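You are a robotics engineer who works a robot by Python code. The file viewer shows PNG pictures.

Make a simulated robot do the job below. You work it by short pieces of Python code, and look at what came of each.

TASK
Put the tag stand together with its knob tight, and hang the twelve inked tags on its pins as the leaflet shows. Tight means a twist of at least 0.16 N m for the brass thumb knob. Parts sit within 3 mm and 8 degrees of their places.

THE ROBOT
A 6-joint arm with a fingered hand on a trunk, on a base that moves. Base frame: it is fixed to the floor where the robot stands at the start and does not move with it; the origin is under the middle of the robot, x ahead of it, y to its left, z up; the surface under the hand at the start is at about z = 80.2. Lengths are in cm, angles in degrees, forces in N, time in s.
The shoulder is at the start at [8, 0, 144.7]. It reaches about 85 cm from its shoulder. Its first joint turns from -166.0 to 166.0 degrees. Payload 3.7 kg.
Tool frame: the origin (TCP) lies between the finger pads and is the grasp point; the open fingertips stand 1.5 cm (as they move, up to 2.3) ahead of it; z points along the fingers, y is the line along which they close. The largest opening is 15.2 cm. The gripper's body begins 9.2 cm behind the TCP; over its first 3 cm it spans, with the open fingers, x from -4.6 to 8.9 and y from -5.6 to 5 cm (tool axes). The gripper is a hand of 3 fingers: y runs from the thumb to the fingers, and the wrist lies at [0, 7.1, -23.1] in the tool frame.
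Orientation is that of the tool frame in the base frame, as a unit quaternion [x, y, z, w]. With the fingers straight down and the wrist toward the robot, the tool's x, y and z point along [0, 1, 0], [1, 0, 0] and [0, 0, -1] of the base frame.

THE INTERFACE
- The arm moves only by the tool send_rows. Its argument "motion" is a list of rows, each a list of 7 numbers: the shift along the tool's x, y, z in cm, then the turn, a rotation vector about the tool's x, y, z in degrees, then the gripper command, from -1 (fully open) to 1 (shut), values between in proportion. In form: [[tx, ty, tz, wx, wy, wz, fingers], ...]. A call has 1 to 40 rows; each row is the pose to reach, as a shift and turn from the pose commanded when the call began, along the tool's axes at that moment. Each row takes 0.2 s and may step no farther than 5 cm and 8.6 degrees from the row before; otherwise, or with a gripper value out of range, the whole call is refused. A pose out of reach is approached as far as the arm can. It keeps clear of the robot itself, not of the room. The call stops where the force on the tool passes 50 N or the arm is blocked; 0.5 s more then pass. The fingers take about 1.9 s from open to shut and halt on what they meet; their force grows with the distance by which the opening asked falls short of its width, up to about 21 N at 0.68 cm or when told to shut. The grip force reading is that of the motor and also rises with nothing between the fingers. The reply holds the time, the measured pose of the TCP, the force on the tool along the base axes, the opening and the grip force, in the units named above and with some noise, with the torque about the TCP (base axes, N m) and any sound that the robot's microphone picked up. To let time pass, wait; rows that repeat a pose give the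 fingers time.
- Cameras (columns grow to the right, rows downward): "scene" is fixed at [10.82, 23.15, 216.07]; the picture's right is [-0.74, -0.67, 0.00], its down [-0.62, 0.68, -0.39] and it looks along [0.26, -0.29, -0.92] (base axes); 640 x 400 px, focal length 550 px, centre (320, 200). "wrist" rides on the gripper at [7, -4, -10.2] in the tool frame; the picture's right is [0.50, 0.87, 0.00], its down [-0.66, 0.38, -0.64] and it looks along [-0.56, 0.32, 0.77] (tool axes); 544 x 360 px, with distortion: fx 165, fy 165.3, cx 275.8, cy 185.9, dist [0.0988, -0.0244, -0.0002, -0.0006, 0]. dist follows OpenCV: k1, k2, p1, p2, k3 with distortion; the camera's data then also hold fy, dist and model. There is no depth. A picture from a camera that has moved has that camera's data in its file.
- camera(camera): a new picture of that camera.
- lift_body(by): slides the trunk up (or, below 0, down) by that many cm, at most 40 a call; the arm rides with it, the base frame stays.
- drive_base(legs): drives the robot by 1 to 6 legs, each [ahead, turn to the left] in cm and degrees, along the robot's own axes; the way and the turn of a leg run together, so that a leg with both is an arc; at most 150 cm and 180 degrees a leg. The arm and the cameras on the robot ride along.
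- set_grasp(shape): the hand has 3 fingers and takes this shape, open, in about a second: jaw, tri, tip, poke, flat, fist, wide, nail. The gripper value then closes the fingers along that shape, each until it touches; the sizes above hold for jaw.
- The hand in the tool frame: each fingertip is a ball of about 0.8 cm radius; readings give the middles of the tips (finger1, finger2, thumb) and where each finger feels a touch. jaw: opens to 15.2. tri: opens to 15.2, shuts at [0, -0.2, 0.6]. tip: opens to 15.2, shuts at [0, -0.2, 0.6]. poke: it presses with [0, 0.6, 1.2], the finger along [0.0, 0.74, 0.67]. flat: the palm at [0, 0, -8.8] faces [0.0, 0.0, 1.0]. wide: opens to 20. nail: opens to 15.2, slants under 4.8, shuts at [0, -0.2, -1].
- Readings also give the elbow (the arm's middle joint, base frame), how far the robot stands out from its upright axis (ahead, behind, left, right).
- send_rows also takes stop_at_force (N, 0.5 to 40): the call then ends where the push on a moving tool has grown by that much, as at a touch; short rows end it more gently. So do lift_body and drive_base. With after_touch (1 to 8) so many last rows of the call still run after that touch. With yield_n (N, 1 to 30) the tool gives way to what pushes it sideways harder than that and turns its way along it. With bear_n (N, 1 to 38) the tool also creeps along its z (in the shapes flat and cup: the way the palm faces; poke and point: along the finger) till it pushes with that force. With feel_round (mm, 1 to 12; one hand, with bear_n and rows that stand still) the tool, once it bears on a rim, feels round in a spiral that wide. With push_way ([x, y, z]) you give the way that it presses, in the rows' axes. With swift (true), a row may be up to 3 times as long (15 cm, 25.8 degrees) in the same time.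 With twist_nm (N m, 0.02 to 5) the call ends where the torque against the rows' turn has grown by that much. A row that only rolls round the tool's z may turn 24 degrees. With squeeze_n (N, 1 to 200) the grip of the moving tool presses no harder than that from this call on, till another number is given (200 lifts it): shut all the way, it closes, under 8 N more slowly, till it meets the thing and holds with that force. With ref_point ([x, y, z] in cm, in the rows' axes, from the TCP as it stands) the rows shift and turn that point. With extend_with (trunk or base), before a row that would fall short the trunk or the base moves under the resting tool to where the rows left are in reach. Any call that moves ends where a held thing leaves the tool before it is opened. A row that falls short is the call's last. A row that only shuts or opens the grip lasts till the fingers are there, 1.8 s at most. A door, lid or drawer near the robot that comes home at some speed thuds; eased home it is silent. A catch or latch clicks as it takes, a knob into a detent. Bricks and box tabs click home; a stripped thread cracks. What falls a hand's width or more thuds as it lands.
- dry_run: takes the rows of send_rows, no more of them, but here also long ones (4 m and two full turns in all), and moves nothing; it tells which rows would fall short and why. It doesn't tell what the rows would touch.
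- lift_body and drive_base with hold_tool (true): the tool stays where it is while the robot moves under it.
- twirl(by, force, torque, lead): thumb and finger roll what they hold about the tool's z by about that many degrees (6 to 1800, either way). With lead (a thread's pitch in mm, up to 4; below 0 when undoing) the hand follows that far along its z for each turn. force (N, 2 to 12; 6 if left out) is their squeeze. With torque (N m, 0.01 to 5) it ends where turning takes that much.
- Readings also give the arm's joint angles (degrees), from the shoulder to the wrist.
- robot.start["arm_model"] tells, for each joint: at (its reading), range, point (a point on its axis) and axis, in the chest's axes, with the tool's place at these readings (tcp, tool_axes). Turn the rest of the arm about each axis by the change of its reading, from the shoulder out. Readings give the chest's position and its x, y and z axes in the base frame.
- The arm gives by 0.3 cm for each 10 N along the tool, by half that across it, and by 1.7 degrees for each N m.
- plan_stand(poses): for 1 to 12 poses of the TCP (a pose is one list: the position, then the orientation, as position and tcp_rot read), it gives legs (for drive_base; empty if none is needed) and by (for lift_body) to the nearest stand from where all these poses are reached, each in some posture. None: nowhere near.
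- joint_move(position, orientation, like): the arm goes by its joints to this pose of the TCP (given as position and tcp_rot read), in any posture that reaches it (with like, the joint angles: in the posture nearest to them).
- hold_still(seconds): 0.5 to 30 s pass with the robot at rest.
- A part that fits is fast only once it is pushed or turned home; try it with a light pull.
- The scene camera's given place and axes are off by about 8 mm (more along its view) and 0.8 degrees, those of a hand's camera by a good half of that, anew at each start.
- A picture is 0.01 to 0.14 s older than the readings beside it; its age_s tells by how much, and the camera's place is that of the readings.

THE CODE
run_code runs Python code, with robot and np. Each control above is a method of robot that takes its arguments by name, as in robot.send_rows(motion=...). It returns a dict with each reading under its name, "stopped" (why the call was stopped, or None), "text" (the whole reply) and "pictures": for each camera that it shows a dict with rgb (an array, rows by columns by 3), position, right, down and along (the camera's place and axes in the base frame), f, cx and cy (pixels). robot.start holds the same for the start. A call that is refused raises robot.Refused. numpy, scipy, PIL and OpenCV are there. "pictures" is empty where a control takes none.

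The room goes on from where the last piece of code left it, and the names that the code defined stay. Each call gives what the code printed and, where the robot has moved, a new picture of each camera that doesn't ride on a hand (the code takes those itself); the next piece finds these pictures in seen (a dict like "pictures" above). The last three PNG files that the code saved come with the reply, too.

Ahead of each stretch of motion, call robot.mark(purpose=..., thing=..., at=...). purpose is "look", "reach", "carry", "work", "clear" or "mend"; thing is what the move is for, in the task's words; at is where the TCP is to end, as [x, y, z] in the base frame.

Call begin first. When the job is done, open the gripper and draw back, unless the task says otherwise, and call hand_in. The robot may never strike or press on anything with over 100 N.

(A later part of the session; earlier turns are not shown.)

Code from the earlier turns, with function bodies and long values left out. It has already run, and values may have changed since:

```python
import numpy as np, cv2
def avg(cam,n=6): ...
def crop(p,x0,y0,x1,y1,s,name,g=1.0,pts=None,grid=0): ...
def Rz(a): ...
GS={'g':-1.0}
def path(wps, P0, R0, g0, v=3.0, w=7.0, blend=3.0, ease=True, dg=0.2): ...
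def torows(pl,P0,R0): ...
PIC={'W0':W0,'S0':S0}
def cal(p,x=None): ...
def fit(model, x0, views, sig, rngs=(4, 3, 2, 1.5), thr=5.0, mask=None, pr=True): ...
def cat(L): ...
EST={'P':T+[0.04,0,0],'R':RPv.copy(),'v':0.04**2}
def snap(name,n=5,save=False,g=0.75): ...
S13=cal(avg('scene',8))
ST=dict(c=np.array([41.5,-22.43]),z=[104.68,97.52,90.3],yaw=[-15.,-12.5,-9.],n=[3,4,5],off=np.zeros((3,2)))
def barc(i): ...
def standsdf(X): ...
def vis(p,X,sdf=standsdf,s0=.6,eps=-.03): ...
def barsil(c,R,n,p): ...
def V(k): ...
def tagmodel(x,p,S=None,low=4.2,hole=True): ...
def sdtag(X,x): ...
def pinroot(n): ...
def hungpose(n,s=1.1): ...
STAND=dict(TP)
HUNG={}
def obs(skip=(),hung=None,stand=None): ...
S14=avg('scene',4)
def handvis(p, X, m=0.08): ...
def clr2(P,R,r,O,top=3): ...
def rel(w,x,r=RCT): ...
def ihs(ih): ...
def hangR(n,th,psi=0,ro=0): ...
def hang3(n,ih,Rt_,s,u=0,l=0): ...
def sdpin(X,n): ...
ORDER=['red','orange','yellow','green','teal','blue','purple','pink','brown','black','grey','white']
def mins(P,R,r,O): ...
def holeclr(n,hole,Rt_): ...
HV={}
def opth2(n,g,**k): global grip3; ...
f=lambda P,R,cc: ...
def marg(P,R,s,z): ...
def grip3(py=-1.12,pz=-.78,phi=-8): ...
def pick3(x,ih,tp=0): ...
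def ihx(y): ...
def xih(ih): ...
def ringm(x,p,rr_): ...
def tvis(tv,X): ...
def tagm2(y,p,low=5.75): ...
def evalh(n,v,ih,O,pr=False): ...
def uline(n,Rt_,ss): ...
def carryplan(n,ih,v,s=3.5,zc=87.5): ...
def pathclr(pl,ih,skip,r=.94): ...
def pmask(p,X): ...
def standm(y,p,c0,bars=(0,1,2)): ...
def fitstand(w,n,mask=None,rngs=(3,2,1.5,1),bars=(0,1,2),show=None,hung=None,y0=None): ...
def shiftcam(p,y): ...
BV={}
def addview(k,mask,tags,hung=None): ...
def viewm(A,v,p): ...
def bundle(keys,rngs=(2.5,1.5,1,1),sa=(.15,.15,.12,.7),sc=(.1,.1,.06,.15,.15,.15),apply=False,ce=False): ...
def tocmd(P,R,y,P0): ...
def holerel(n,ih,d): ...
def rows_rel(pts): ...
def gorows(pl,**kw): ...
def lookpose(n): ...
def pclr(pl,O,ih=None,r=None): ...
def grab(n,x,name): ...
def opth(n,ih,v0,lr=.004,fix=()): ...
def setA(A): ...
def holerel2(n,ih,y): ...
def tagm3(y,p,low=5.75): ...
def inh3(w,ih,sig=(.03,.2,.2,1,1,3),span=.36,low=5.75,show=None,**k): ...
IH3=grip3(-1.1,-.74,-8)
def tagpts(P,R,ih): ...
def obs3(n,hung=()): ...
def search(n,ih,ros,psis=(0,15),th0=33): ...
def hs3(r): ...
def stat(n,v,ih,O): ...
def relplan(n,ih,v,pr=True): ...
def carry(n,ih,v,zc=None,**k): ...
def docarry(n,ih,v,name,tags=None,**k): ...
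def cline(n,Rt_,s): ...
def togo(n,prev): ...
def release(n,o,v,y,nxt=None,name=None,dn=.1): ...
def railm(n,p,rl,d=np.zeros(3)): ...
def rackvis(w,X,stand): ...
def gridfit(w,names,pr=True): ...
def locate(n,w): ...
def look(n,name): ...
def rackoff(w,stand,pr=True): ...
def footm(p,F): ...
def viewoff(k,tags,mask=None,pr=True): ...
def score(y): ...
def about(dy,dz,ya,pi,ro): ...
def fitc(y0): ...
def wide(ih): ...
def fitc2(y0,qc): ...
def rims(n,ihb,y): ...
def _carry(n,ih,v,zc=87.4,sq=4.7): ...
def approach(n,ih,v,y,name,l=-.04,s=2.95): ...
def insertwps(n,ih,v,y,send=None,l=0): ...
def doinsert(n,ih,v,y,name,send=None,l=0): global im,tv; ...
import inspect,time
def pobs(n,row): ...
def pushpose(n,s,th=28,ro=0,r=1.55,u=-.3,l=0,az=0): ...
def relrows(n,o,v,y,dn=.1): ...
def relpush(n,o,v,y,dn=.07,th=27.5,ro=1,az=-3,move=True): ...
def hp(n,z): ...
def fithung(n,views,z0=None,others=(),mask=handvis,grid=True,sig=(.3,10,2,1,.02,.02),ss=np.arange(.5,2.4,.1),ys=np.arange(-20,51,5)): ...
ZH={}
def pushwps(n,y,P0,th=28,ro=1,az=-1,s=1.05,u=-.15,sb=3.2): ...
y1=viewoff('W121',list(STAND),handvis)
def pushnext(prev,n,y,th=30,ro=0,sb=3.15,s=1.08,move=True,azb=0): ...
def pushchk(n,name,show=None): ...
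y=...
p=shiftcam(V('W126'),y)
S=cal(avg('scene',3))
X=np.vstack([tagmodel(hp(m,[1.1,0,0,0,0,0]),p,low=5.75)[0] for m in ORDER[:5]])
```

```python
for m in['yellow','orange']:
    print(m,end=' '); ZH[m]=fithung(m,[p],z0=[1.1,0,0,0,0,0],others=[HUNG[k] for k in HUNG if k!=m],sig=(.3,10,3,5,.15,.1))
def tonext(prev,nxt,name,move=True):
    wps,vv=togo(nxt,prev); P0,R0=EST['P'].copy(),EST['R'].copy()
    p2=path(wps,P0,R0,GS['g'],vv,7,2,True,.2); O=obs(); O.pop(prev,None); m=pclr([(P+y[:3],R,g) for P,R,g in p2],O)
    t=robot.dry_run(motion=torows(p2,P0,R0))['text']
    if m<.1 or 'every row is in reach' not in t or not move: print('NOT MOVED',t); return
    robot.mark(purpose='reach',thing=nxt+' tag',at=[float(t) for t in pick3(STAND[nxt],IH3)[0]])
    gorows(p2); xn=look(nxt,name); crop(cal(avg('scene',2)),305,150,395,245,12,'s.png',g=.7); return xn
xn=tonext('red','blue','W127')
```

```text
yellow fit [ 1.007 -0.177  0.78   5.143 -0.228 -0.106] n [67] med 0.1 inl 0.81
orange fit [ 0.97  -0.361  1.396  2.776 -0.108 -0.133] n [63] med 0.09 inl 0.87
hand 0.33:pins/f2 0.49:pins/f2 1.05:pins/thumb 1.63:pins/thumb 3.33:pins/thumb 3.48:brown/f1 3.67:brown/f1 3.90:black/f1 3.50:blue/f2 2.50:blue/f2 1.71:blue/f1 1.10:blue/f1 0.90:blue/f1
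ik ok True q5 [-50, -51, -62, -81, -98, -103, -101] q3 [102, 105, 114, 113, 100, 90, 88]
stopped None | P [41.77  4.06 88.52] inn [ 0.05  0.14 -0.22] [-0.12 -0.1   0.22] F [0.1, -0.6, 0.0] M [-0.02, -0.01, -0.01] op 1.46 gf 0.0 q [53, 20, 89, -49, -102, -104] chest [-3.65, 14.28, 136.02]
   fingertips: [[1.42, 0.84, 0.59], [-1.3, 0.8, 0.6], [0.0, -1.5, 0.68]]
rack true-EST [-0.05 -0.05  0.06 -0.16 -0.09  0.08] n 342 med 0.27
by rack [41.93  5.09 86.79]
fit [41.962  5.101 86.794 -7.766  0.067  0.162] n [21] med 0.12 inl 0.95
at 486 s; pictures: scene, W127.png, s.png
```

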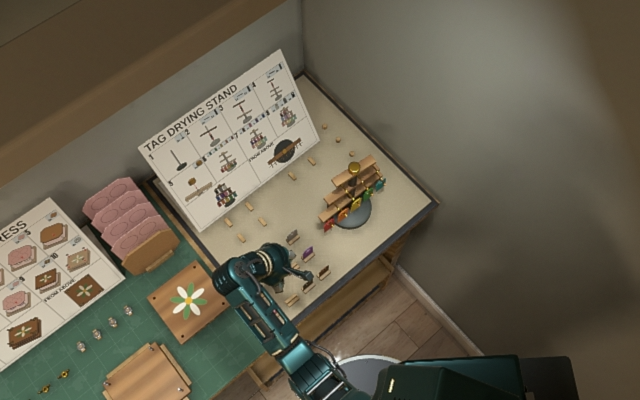

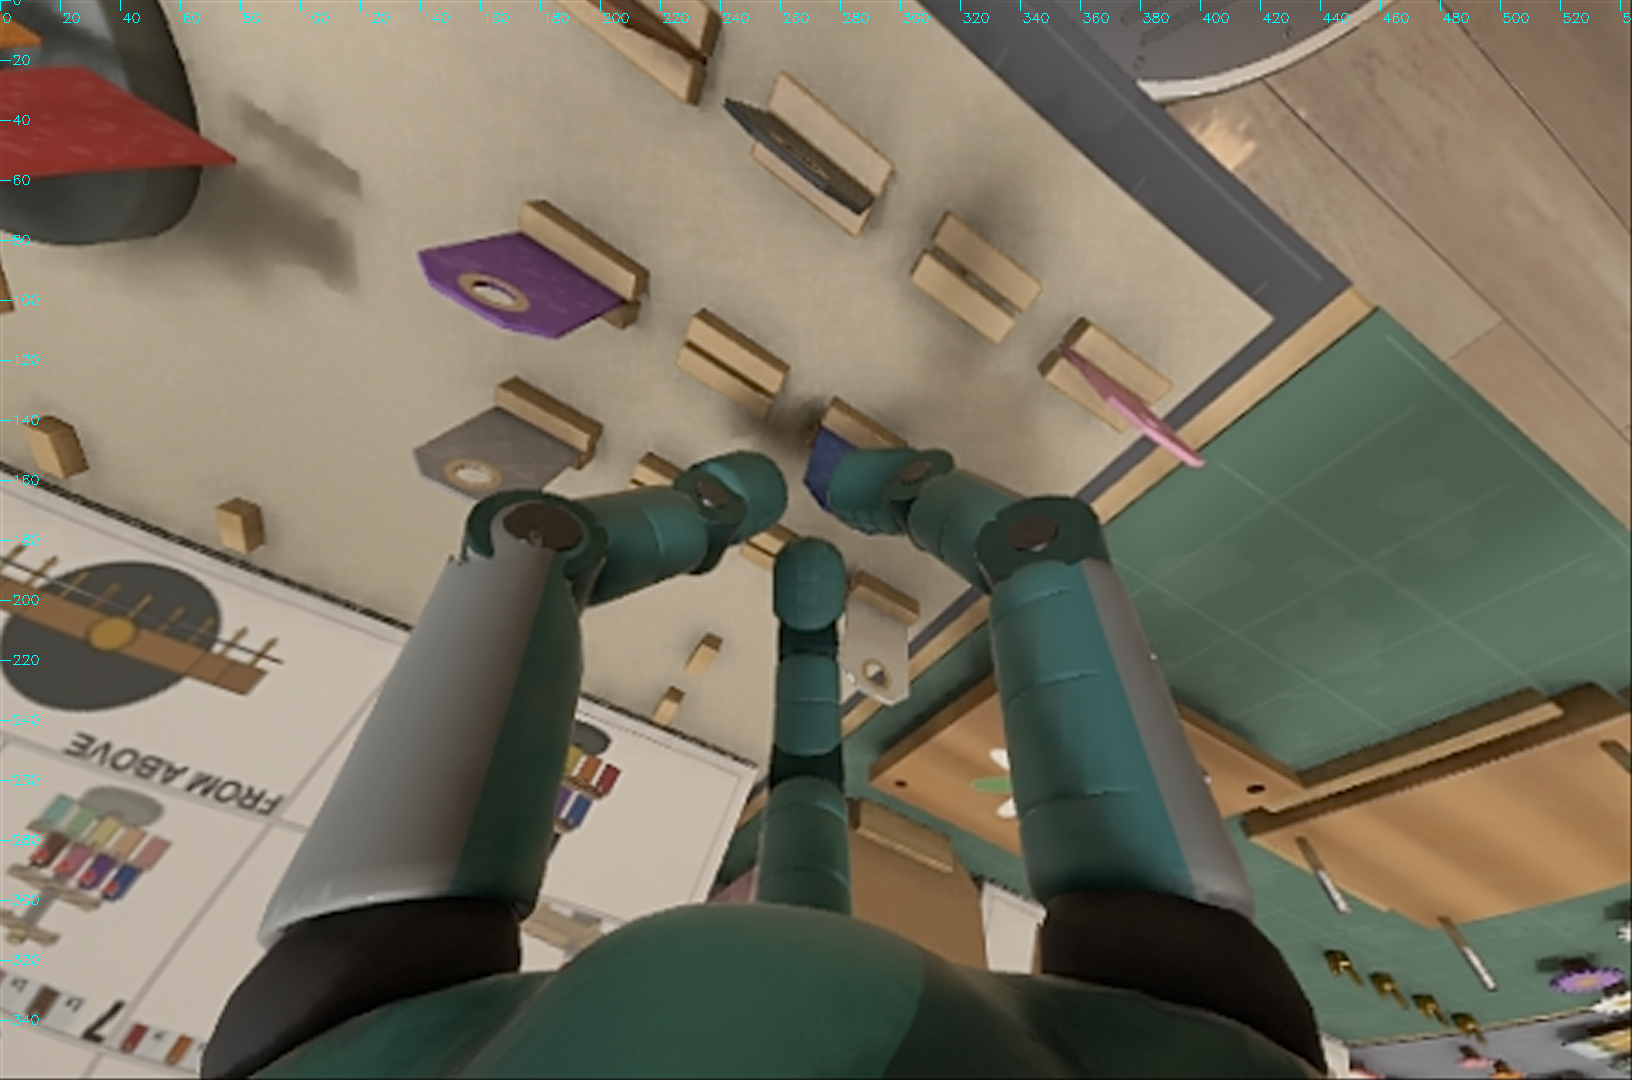

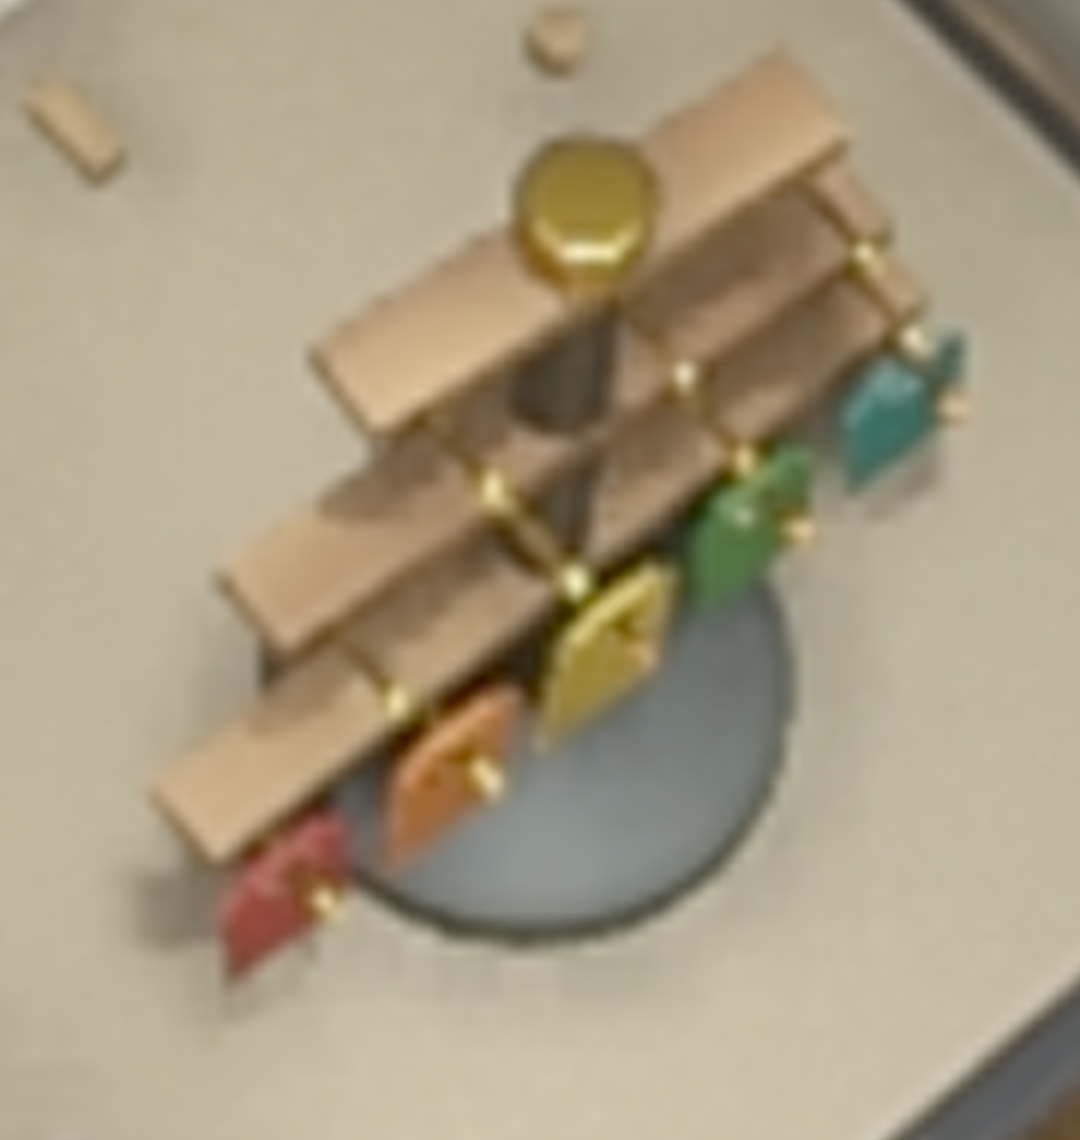

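```python
print(np.round([[*barc(i),ST['yaw'][i]] for i in range(3)],2))
addview('W127',handvis,list(STAND))
A1,_=bundle(['W117','W118','W119','W120','W121','W122'])
A2,_=bundle(['W123','W124','W125'])
S=cal(avg('scene',6)); X=np.vstack([barsil(barc(i),Rz(ST['yaw'][i]),ST['n'][i],S)[0] for i in range(3)]); crop(S,310,148,390,230,13,'s.png',g=.7,pts=X)
p=shiftcam(V('W125'),BV['W125']['y']); X=np.vstack([barsil(barc(i),Rz(ST['yaw'][i]),ST['n'][i],p)[0] for i in range(3)]+[[pinroot(m)[0]-pinroot(m)[1][:,0]*s for s in(0,1,1.95,2.5)] for m in ORDER])
crop(p,0,0,260,300,4,'c.png',g=.6,pts=X)
```

```text
[[ 41.35 -22.47 104.67 -15.03]
 [ 41.37 -22.49  97.5  -12.95]
 [ 41.32 -22.51  90.32  -8.8 ]]
[[ 41.35 -22.47 104.67 -15.03]
 [ 41.39 -22.43  97.49 -12.71]
 [ 41.37 -22.54  90.27  -8.64]] 
sd [[0.15 0.15 0.12 0.7 ]
 [0.12 0.06 0.03 0.51]
 [0.06 0.05 0.03 0.17]] cal [-0.  0. -0.  0. -0.  0.]
W117 [-0.    0.03 -0.02  0.04 -0.06 -0.01] 71 0.18
W118 [ 0.01  0.01  0.06  0.05 -0.02  0.  ] 54 0.13
W119 [-0.02  0.03  0.06  0.    0.01  0.01] 51 0.1
W120 [-0.07  0.08  0.01 -0.05 -0.01  0.06] 27 0.11
W121 [ 0.02 -0.01  0.04 -0.01 -0.01 -0.02] 39 0.22
W122 [ 0.09  0.05  0.01  0.01  0.03 -0.02] 51 0.19
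[[ 41.35 -22.47 104.67 -15.03]
 [ 41.35 -22.35  97.51 -12.96]
 [ 41.42 -22.4   90.3   -8.24]] 
sd [[0.15 0.15 0.12 0.7 ]
 [0.1  0.04 0.03 0.25]
 [0.04 0.03 0.03 0.15]] cal [-0.  0. -0.  0.  0. -0.]
W123 [ 0.08  0.15  0.12 -0.06 -0.   -0.02] 88 0.17
W124 [ 0.03  0.12 -0.02  0.03  0.07 -0.06] 91 0.15
W125 [ 0.05  0.05  0.02 -0.12 -0.02 -0.02] 87 0.21
at 486 s; pictures: s.png, c.png
```

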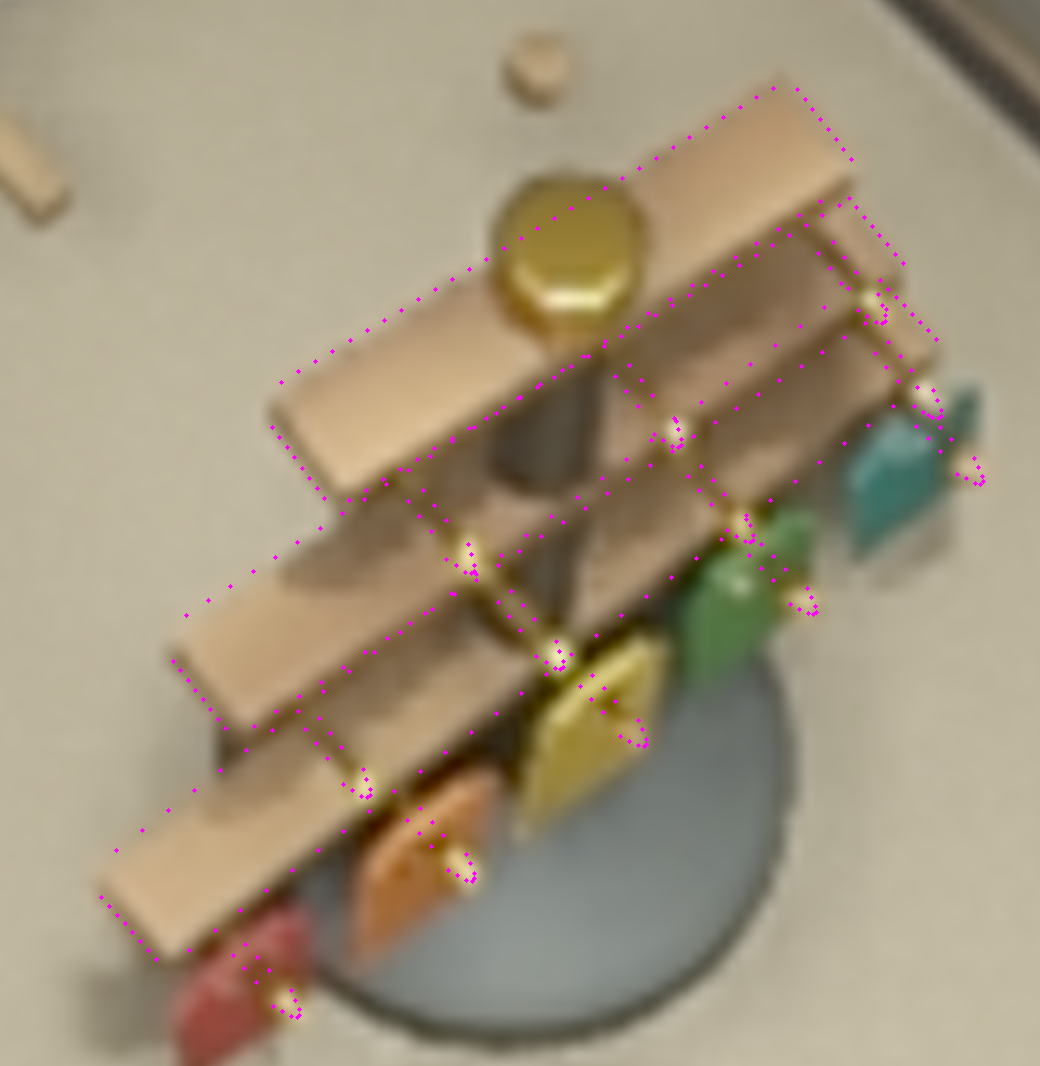

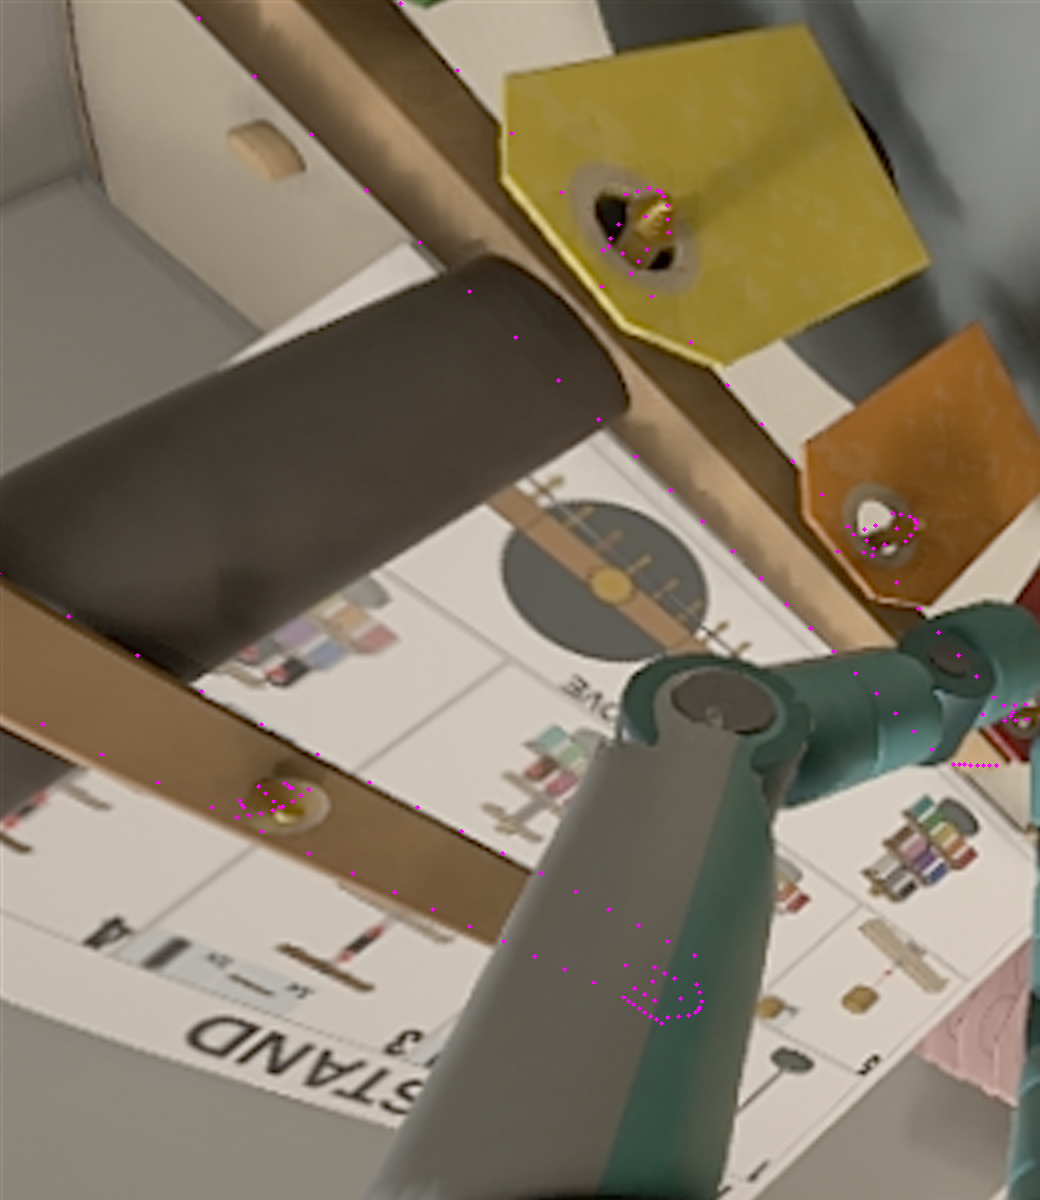

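```python
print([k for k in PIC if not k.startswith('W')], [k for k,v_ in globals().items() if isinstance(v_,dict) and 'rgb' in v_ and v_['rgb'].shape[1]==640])
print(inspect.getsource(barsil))
def scenefit(S,show=None):
    A0=np.array([[*barc(i),ST['yaw'][i]] for i in range(3)])
    def mod(x,p): return cat([barsil(A0[i,:3]+[x[0],x[1],0],Rz(A0[i,3]+x[2+i]),ST['n'][i],p) for i in range(3)])
    sdf=lambda X:np.minimum.reduce([standsdf(X)]+[sdtag(X,t)-.1 for t in HUNG.values()])
    ok=vis(S,mod(np.zeros(5),S)[0],sdf)
    x=fit(mod,np.zeros(5),[S],(.2,.2,3,3,3),rngs=(1.5,1,1),thr=3,mask=lambda p,X:ok); print('yaws',np.round(A0[:,3]+x[2:],2))
    if show: crop(S,310,148,390,230,13,show,g=.7,pts=mod(x,S)[0][ok])
    return x
x=scenefit(S,'s.png')
```

```text
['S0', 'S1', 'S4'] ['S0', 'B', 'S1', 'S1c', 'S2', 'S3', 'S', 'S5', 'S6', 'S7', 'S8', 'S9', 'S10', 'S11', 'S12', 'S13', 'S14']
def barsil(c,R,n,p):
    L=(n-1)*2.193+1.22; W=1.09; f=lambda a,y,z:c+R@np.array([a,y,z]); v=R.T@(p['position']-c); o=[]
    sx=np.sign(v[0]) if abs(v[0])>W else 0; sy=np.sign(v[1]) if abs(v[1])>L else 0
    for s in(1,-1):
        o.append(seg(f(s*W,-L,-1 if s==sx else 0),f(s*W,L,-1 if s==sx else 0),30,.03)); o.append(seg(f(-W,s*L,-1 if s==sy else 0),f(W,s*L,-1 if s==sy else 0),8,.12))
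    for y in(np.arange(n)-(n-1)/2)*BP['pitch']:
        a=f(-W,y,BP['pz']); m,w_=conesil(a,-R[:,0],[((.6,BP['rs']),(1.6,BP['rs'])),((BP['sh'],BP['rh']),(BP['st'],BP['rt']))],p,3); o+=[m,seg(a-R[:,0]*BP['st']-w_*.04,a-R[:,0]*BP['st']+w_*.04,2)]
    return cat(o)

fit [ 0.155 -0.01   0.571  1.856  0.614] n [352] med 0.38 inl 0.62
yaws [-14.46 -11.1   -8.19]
at 486 s; pictures: s.png
```

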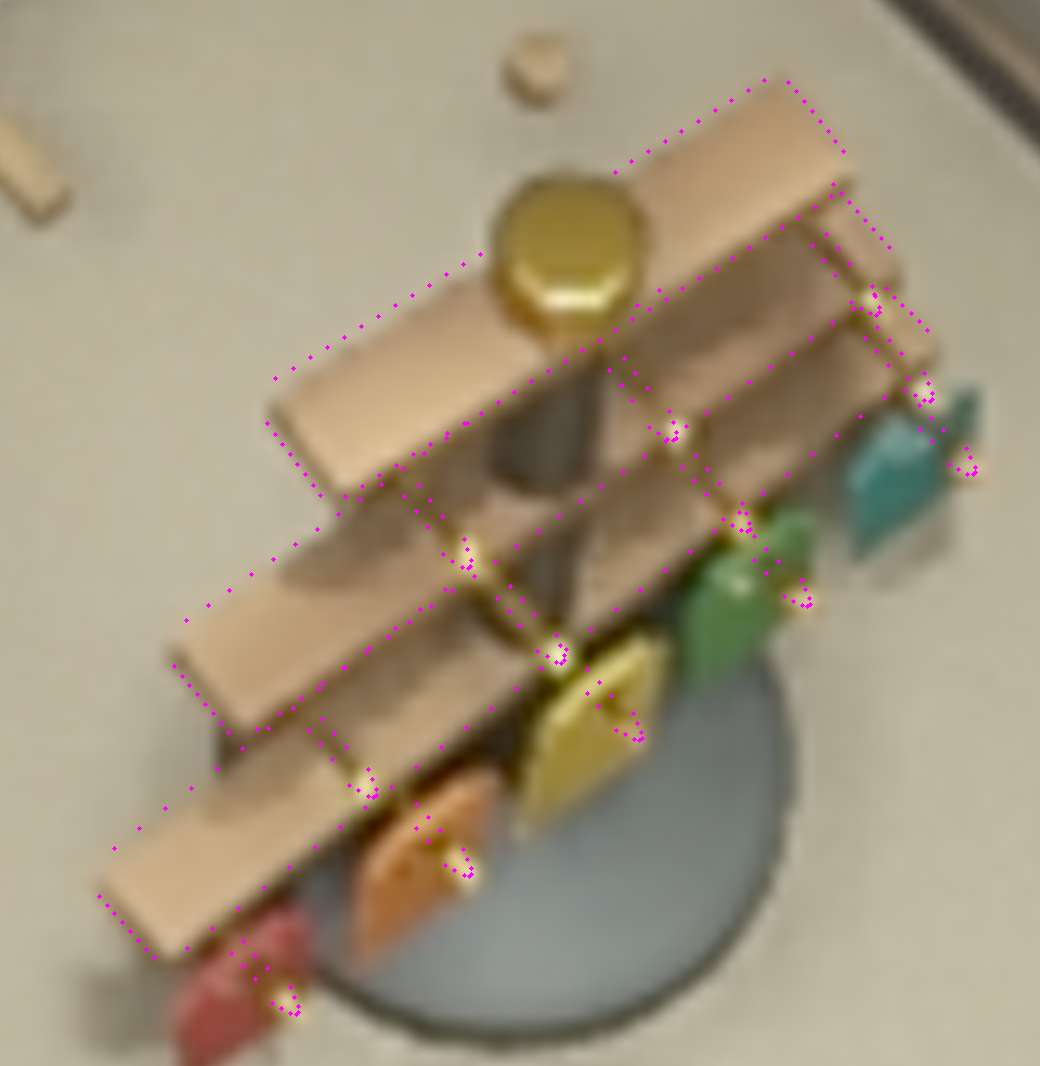

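```python
import cv2
from PIL import Image
def zz(p,b=(310,148,390,230),k=7): 
    im=p['rgb'].astype(np.float32)[b[1]:b[3],b[0]:b[2]]; return cv2.resize(im,None,fx=k,fy=k,interpolation=cv2.INTER_CUBIC)
rows=[]
for Sa in(S13,S14):
    a_,b_=zz(Sa),zz(S); b_=b_*a_.mean()/b_.mean()
    rows.append(np.hstack([a_,b_,128+(b_-a_)*3]))
Image.fromarray(np.clip(np.vstack(rows),0,255).astype(np.uint8)).save('c.png')
```

```text
at 486 s; pictures: c.png
```

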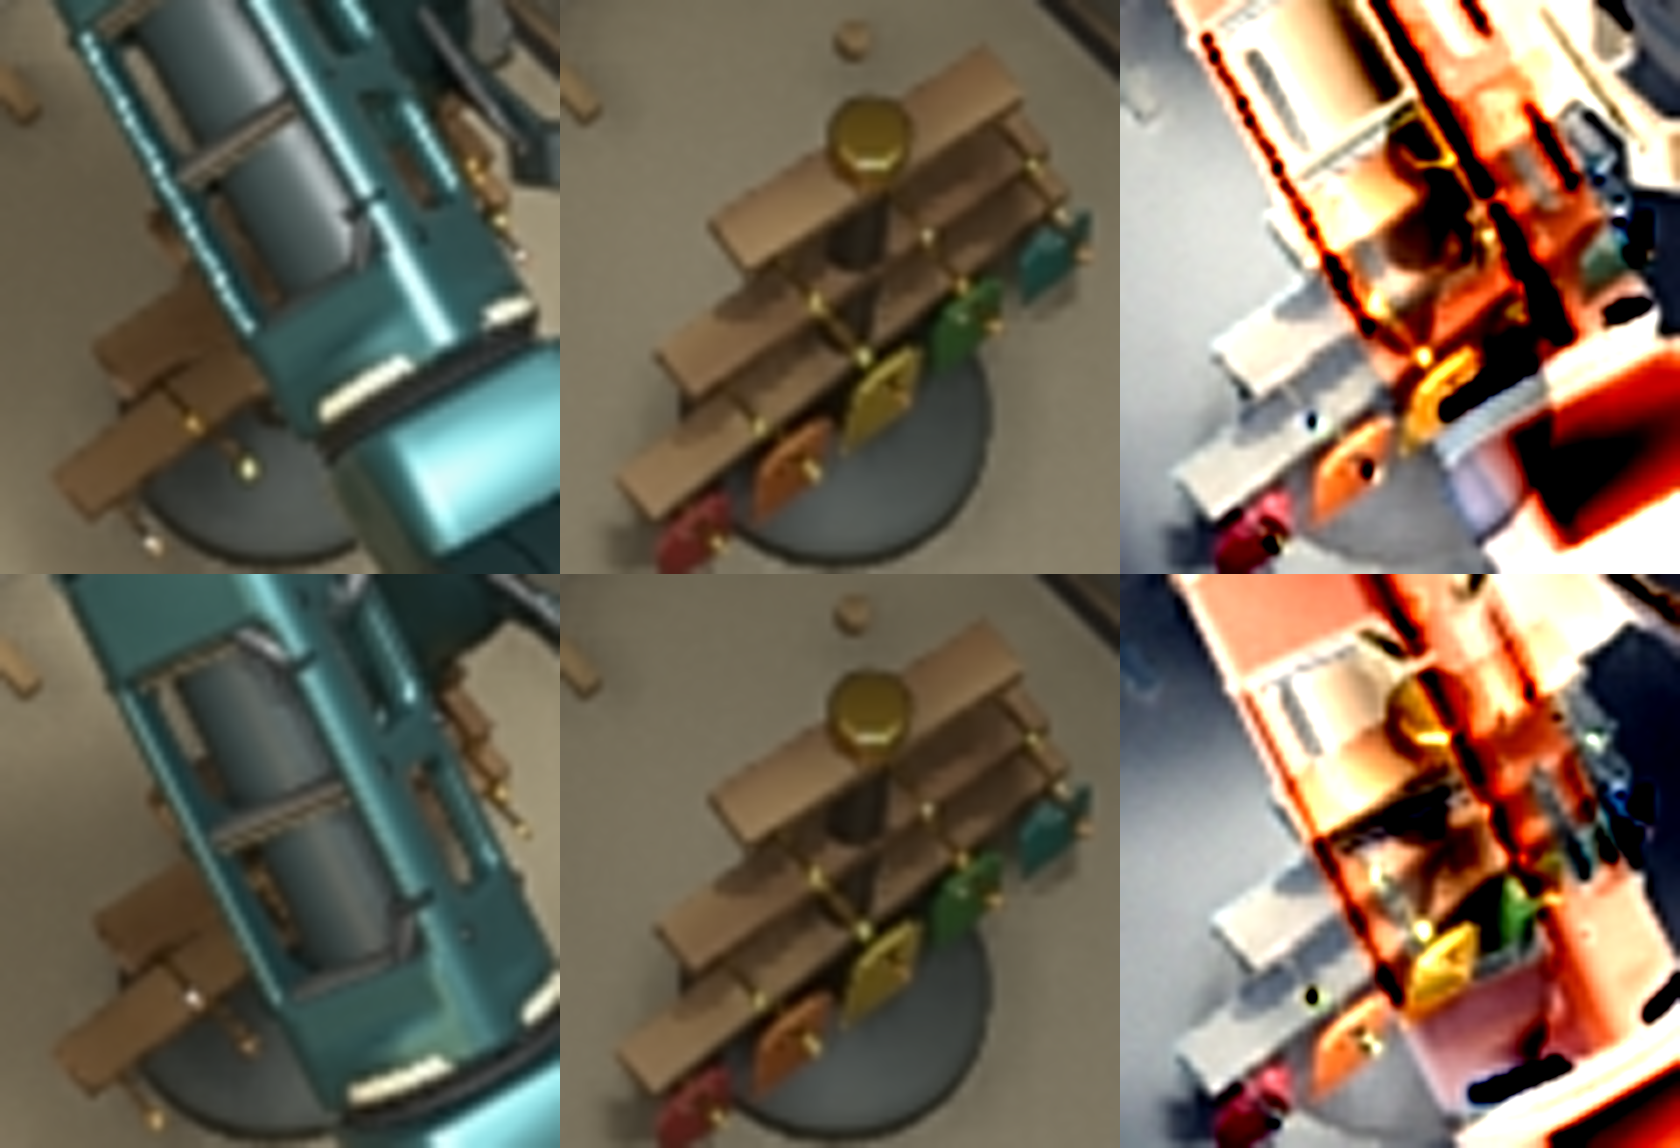

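```python
ih=grab('blue',xn,'W128')
```

```text
room [(0.42, 'blue/f1'), (2.77, 'rails/f1'), (3.57, 'pink/f1')] [(4.01, 'pink/f1'), (4.06, 'table/f1'), (4.08, 'white/f2')]
stopped None | P [41.71  3.51 86.67] inn [-0.08 -0.17  0.07] [-0.1  -0.05 -0.23] F [-1.3, -0.5, 0.6] M [0.03, -0.03, 0.01] op 0.7 gf 3.1 q [53, 20, 85, -49, -99, -101] chest [-3.66, 14.28, 136.02]
   mean force: [-0.21, -0.17, 0.02] | fingertips: [[0.77, 0.44, 0.5], [-0.81, 0.36, 0.37], [-0.01, -0.98, 0.48]] | touch: [[0.09, 0.47, 0.61], [-0.09, 0.42, 0.52], -]
grid [0.12 0.08] score 5.32
fit [-0.021  1.584 -0.358  0.238  0.323  6.234] n [43] med 0.18 inl 0.86
pinch on tag [-0.02 -1.22 -0.73] margin 0.22 hole [-0.01  1.7   0.67]
at 488 s; pictures: scene, c.png
```

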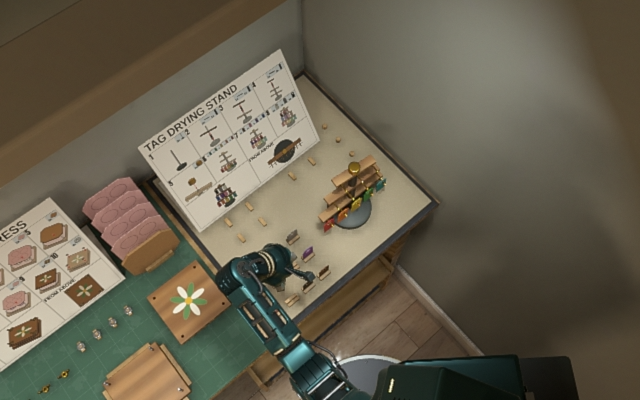

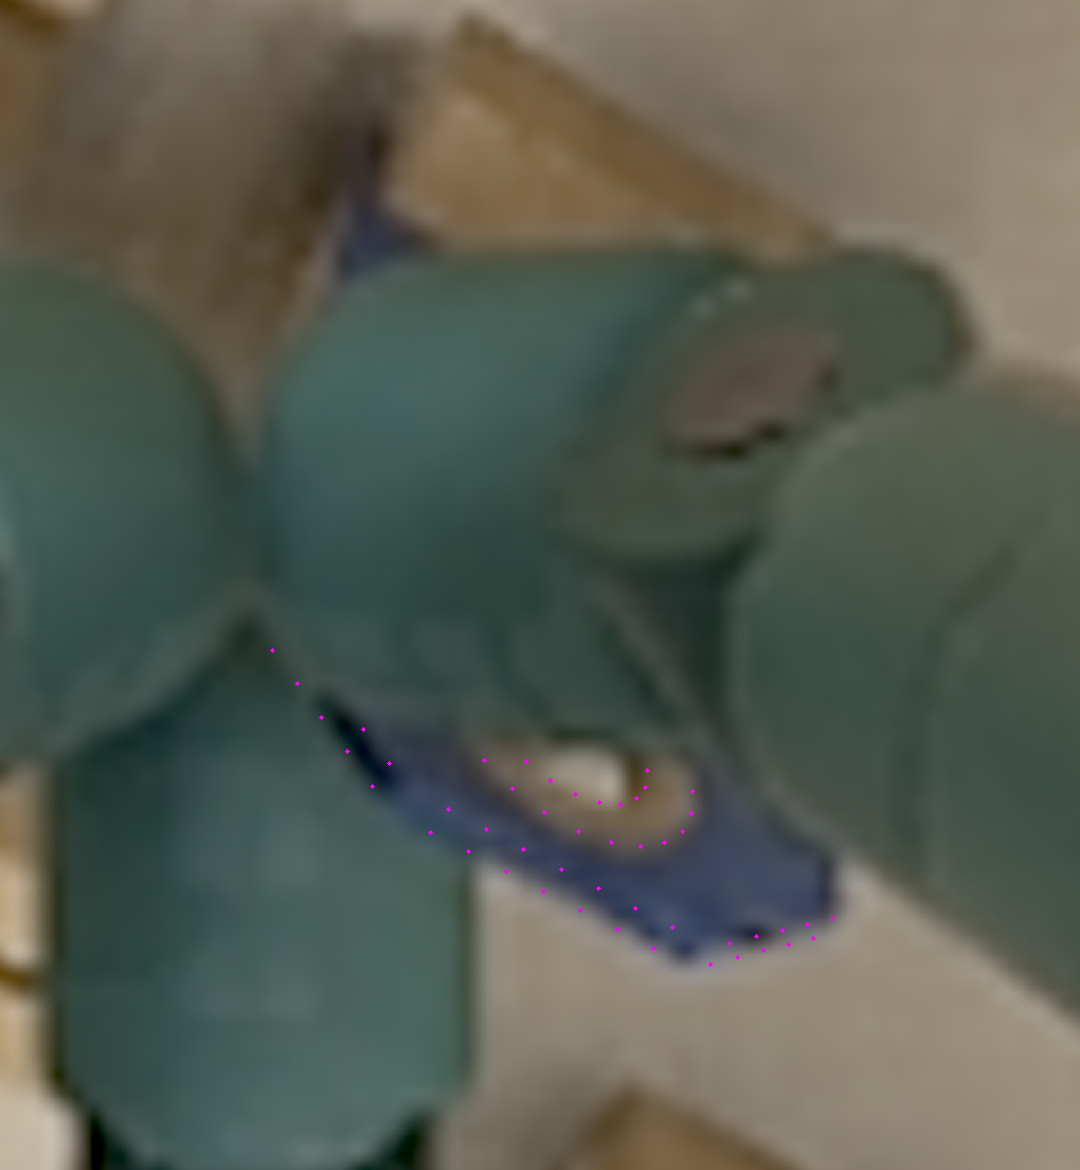

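```python
SG=search('blue',ih,(0,10,18,28),(0,12),18)
print(HV)
```

```text
blue [25.78  1.37  0.    1.55] tilt 26 [('head', 0.15), ('own', 0.15), ('stand', 0.16), ('hole', 0.2), ('p_purple', 0.53)] [[85, 22, 103, -29, -81, -115]]
blue [20.97  4.18 10.    1.56] tilt 21 [('head', 0.17), ('own', 0.17), ('stand', 0.18), ('hole', 0.21), ('p_grey', 1.01)] [[80, 21, 102, -42, -80, -114]]
blue [16.55  4.43 18.    1.57] tilt 17 [('head', 0.19), ('own', 0.19), ('stand', 0.2), ('hole', 0.23), ('p_black', 0.38)] [[75, 21, 99, -54, -80, -111]]
blue [22.46 18.23 28.    1.48] tilt 29 [('hole', 0.18), ('own', 0.19), ('head', 0.2), ('stand', 0.22), ('p_black', 0.27)] [[76, 12, 105, -54, -62, -109]]
{('red', -4): array([ 9.98380558, -2.09477642, 24.96624289,  1.69821326, -0.17373152, -0.23862724,  0.26344384, -0.10560596, -0.20807951,  0.69956526]), ('orange', -4): array([31.34518927,  0.97869499, -1.33428317,  1.57042095, -0.23924588, -0.15426562,  0.25707962, -0.08681698, -0.21547793,  0.72652119]), ('yellow', -4): array([44.25842941,  4.14151984,  0.47104089,  1.46236323, -0.28596453, -0.15174734,  0.34746078, -0.06626624, -0.20386909,  0.70099529]), ('green', 0): array([37.78408047,  4.47655555,  3.40539795,  1.50425266, -0.27537441, -0.13676154,  0.22555917, -0.14450531, -0.19688555,  0.68187711]), ('green', 15): array([37.00665307,  9.25595204, 16.58216935,  1.43867458, -0.27549069, -0.14891887,  0.30387352, -0.18857109, -0.18970829,  0.67590873]), ('teal', -4): array([41.61997504,  1.53774194, -1.11612956,  1.46853048, -0.22274189, -0.21927604,  0.14187083, -0.05753659, -0.20357702,  0.70145648]), 'red': array([15.21802523,  2.85606527, 15.63873578,  1.66792675, -0.25252004, -0.22869368,  0.36865222, -0.08845722, -0.22675997,  0.75069007]), 'orange': array([36.        ,  1.26256506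, -2.54941646,  1.5564765 , -0.32602701, -0.17864321,  0.4492242 , -0.07870414, -0.21313551,  0.70546164]), 'yellow': array([13.        , 26.        , 45.        ,  1.54      , -0.30888837,  0.47604699,  0.43503083, -0.12283673,  0.40681134,  0.44663143]), 'teal': array([26.5       , 24.        , 33.        ,  1.49      , -0.31267673, -0.06349957,  0.24924114, -0.13262729, -0.06211086,  0.69084796]), 'green': array([28.49355838, 24.26929771, 32.        ,  1.45923791, -0.31074867, -0.01779923,  0.31948292, -0.12248162,  0.18038034,  0.77532629])}
at 488 s; pictures: none, as the robot has not moved
```

```python
v=relplan('blue',ih,[18.2,4.3,15,1.57]); HV['blue']=v
ih2,y=docarry('blue',ih,v,'W129')
```

```text
d1 [-0.3  -0.15  0.49] d2 [-0.06 -0.15  0.75] ['stand 0.41', 'stand 0.71', 'p_grey 0.94', 'own 1.40'] [0.5  0.52 0.46 0.61]
hand 3.10:rails/f1 3.81:rails/f1 5.26:rails/f1 5.92:black/f1 6.46:black/f1 7.03:black/f1 7.74:brown/f1 6.20:pins/thumb 4.80:pins/thumb 3.33:pins/f2 2.46:pins/f2 1.74:pins/f2 1.22:pins/f2 1.04:pins/f2
tag -0.60:rails -0.38:rails 1.07:rails 3.13:rails 5.11:rails 4.49:purple 3.94:purple 4.76:purple 4.03:pins 3.67:pins 3.24:pins 2.97:pins 2.31:pins 2.06:pins
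ik ok True q5 [-98, -101, -105, -99, -90, -81, -80] q3 [85, 89, 99, 108, 113, 111, 107]
stopped None | P [ 36.46 -16.06  98.25] inn [-0.16 -0.04  0.01] [ 0.16  0.06 -0.05] F [0.1, 0.2, -0.3] M [0.0, -0.02, -0.01] op 0.61 gf 2.8 q [78, 17, 108, -48, -81, -116] chest [-3.65, 14.27, 136.02]
   fingertips: [[0.77, 0.44, 0.5], [-0.81, 0.36, 0.37], [0.0, -0.91, 0.53]] | touch: [[0.08, 0.33, 0.55], [-0.14, 0.29, 0.52], -]
grid [-0.04 -0.04] score 6.56
fit [-0.02   1.555 -0.359  0.056  1.537  6.145] n [48] med 0.28 inl 0.69
pinch on tag [ 0.   -1.19 -0.74] margin 0.24 hole [0.01 1.67 0.66]
W129 true-EST [-0.05 -0.07  0.06  0.   -0.2  -0.02] n 776 med 0.24 sd [0.01 0.01 0.01]
hole s,left,up [ 4.88 -0.16  0.13]
at 491 s; pictures: scene, W129.png, c.png
```

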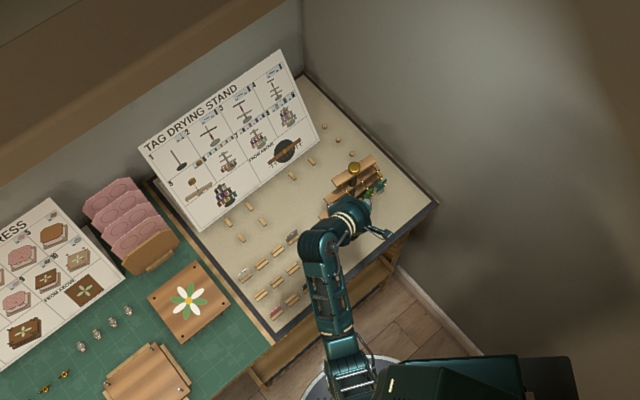

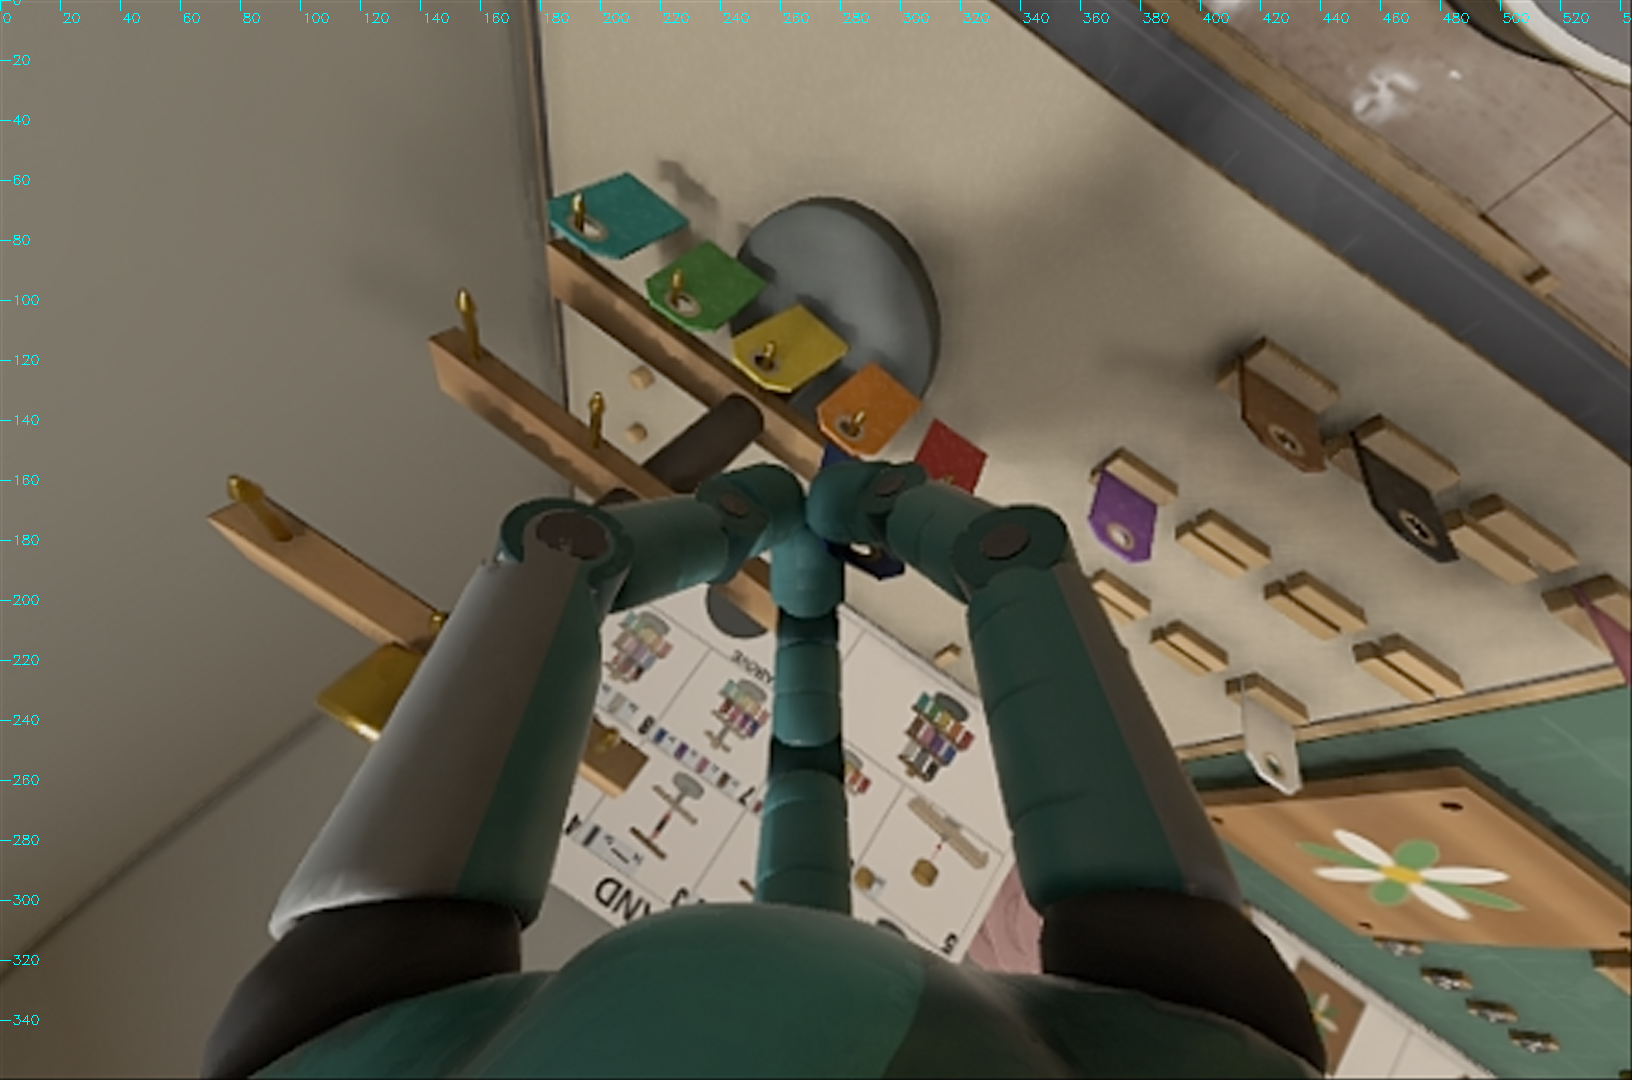

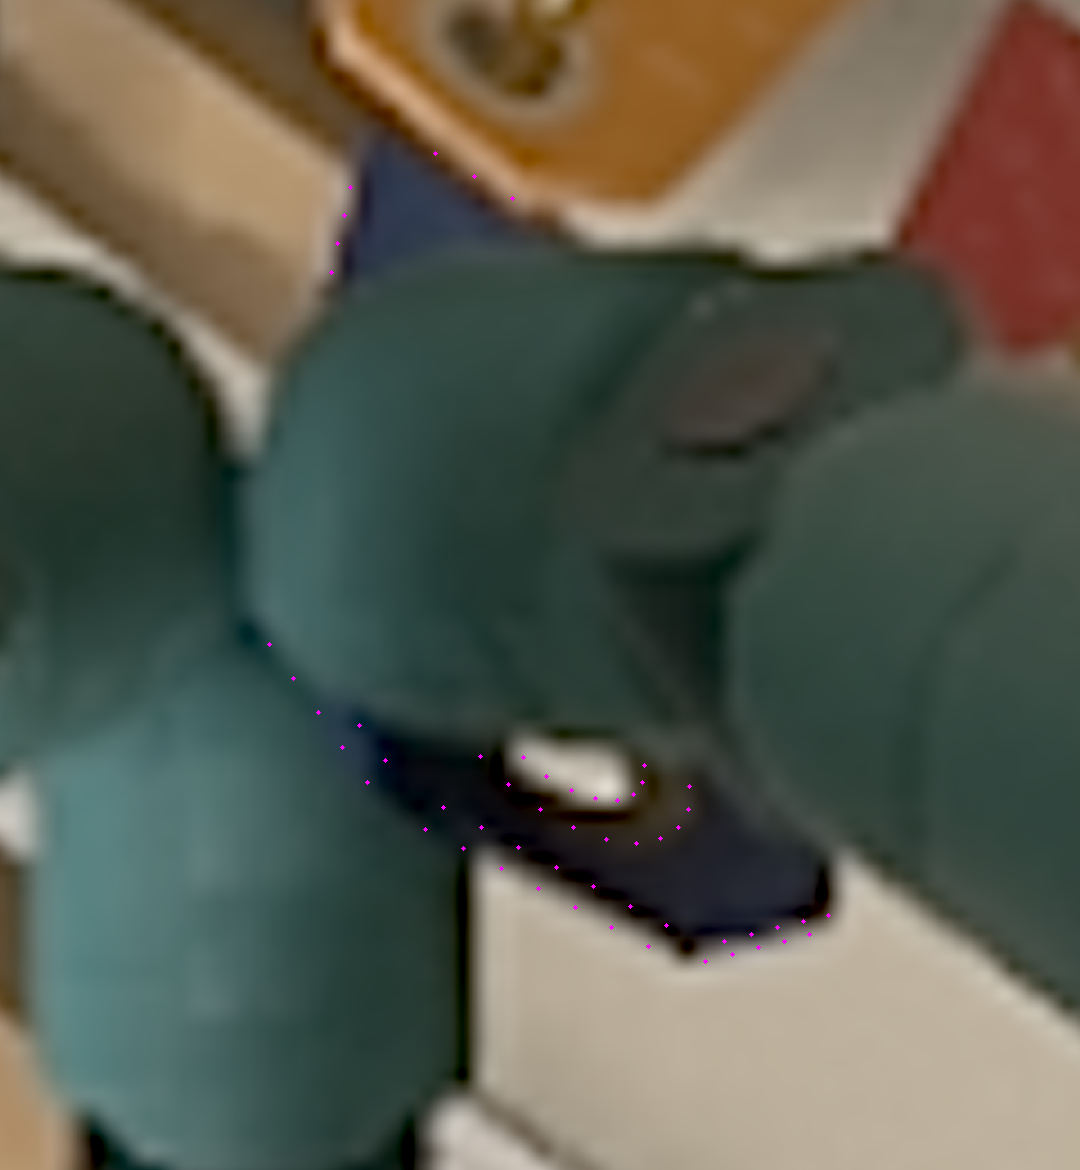

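```python
A3,_=bundle(['W129'],sc=(.1,.1,.06,.15,.15,.15))
A4,_=bundle(['W124','W125','W127','W129'])
p=shiftcam(V('W129'),BV['W129']['y']); X=np.vstack([barsil(A4[i,:3],Rz(A4[i,3]),ST['n'][i],p)[0] for i in range(3)])
crop(p,60,50,330,280,5,'c.png',g=.6,pts=X)
```

```text
[[ 41.37 -22.48 104.65 -14.96]
 [ 41.41 -22.51  97.45 -12.01]
 [ 41.36 -22.53  90.3   -8.52]] 
sd [[0.05 0.04 0.03 0.37]
 [0.06 0.06 0.05 0.31]
 [0.04 0.04 0.05 0.22]] cal [-0.  0.  0. -0.  0. -0.]
W129 [ 0.   -0.08  0.05 -0.03  0.03  0.01] 465 0.21
[[ 41.34 -22.47 104.68 -14.23]
 [ 41.31 -22.42  97.53 -11.62]
 [ 41.33 -22.47  90.36  -8.41]] 
sd [[0.04 0.03 0.02 0.32]
 [0.04 0.03 0.02 0.26]
 [0.03 0.02 0.02 0.15]] cal [ 0.  0. -0.  0.  0. -0.]
W124 [-0.    0.06  0.    0.01  0.06 -0.03] 90 0.18
W125 [ 0.03  0.01  0.04 -0.15 -0.01  0.01] 83 0.22
W127 [-0.08 -0.05  0.06 -0.16  0.01  0.12] 299 0.17
W129 [ 0.01 -0.06  0.07 -0.09  0.03  0.01] 461 0.21
at 491 s; pictures: c.png
```

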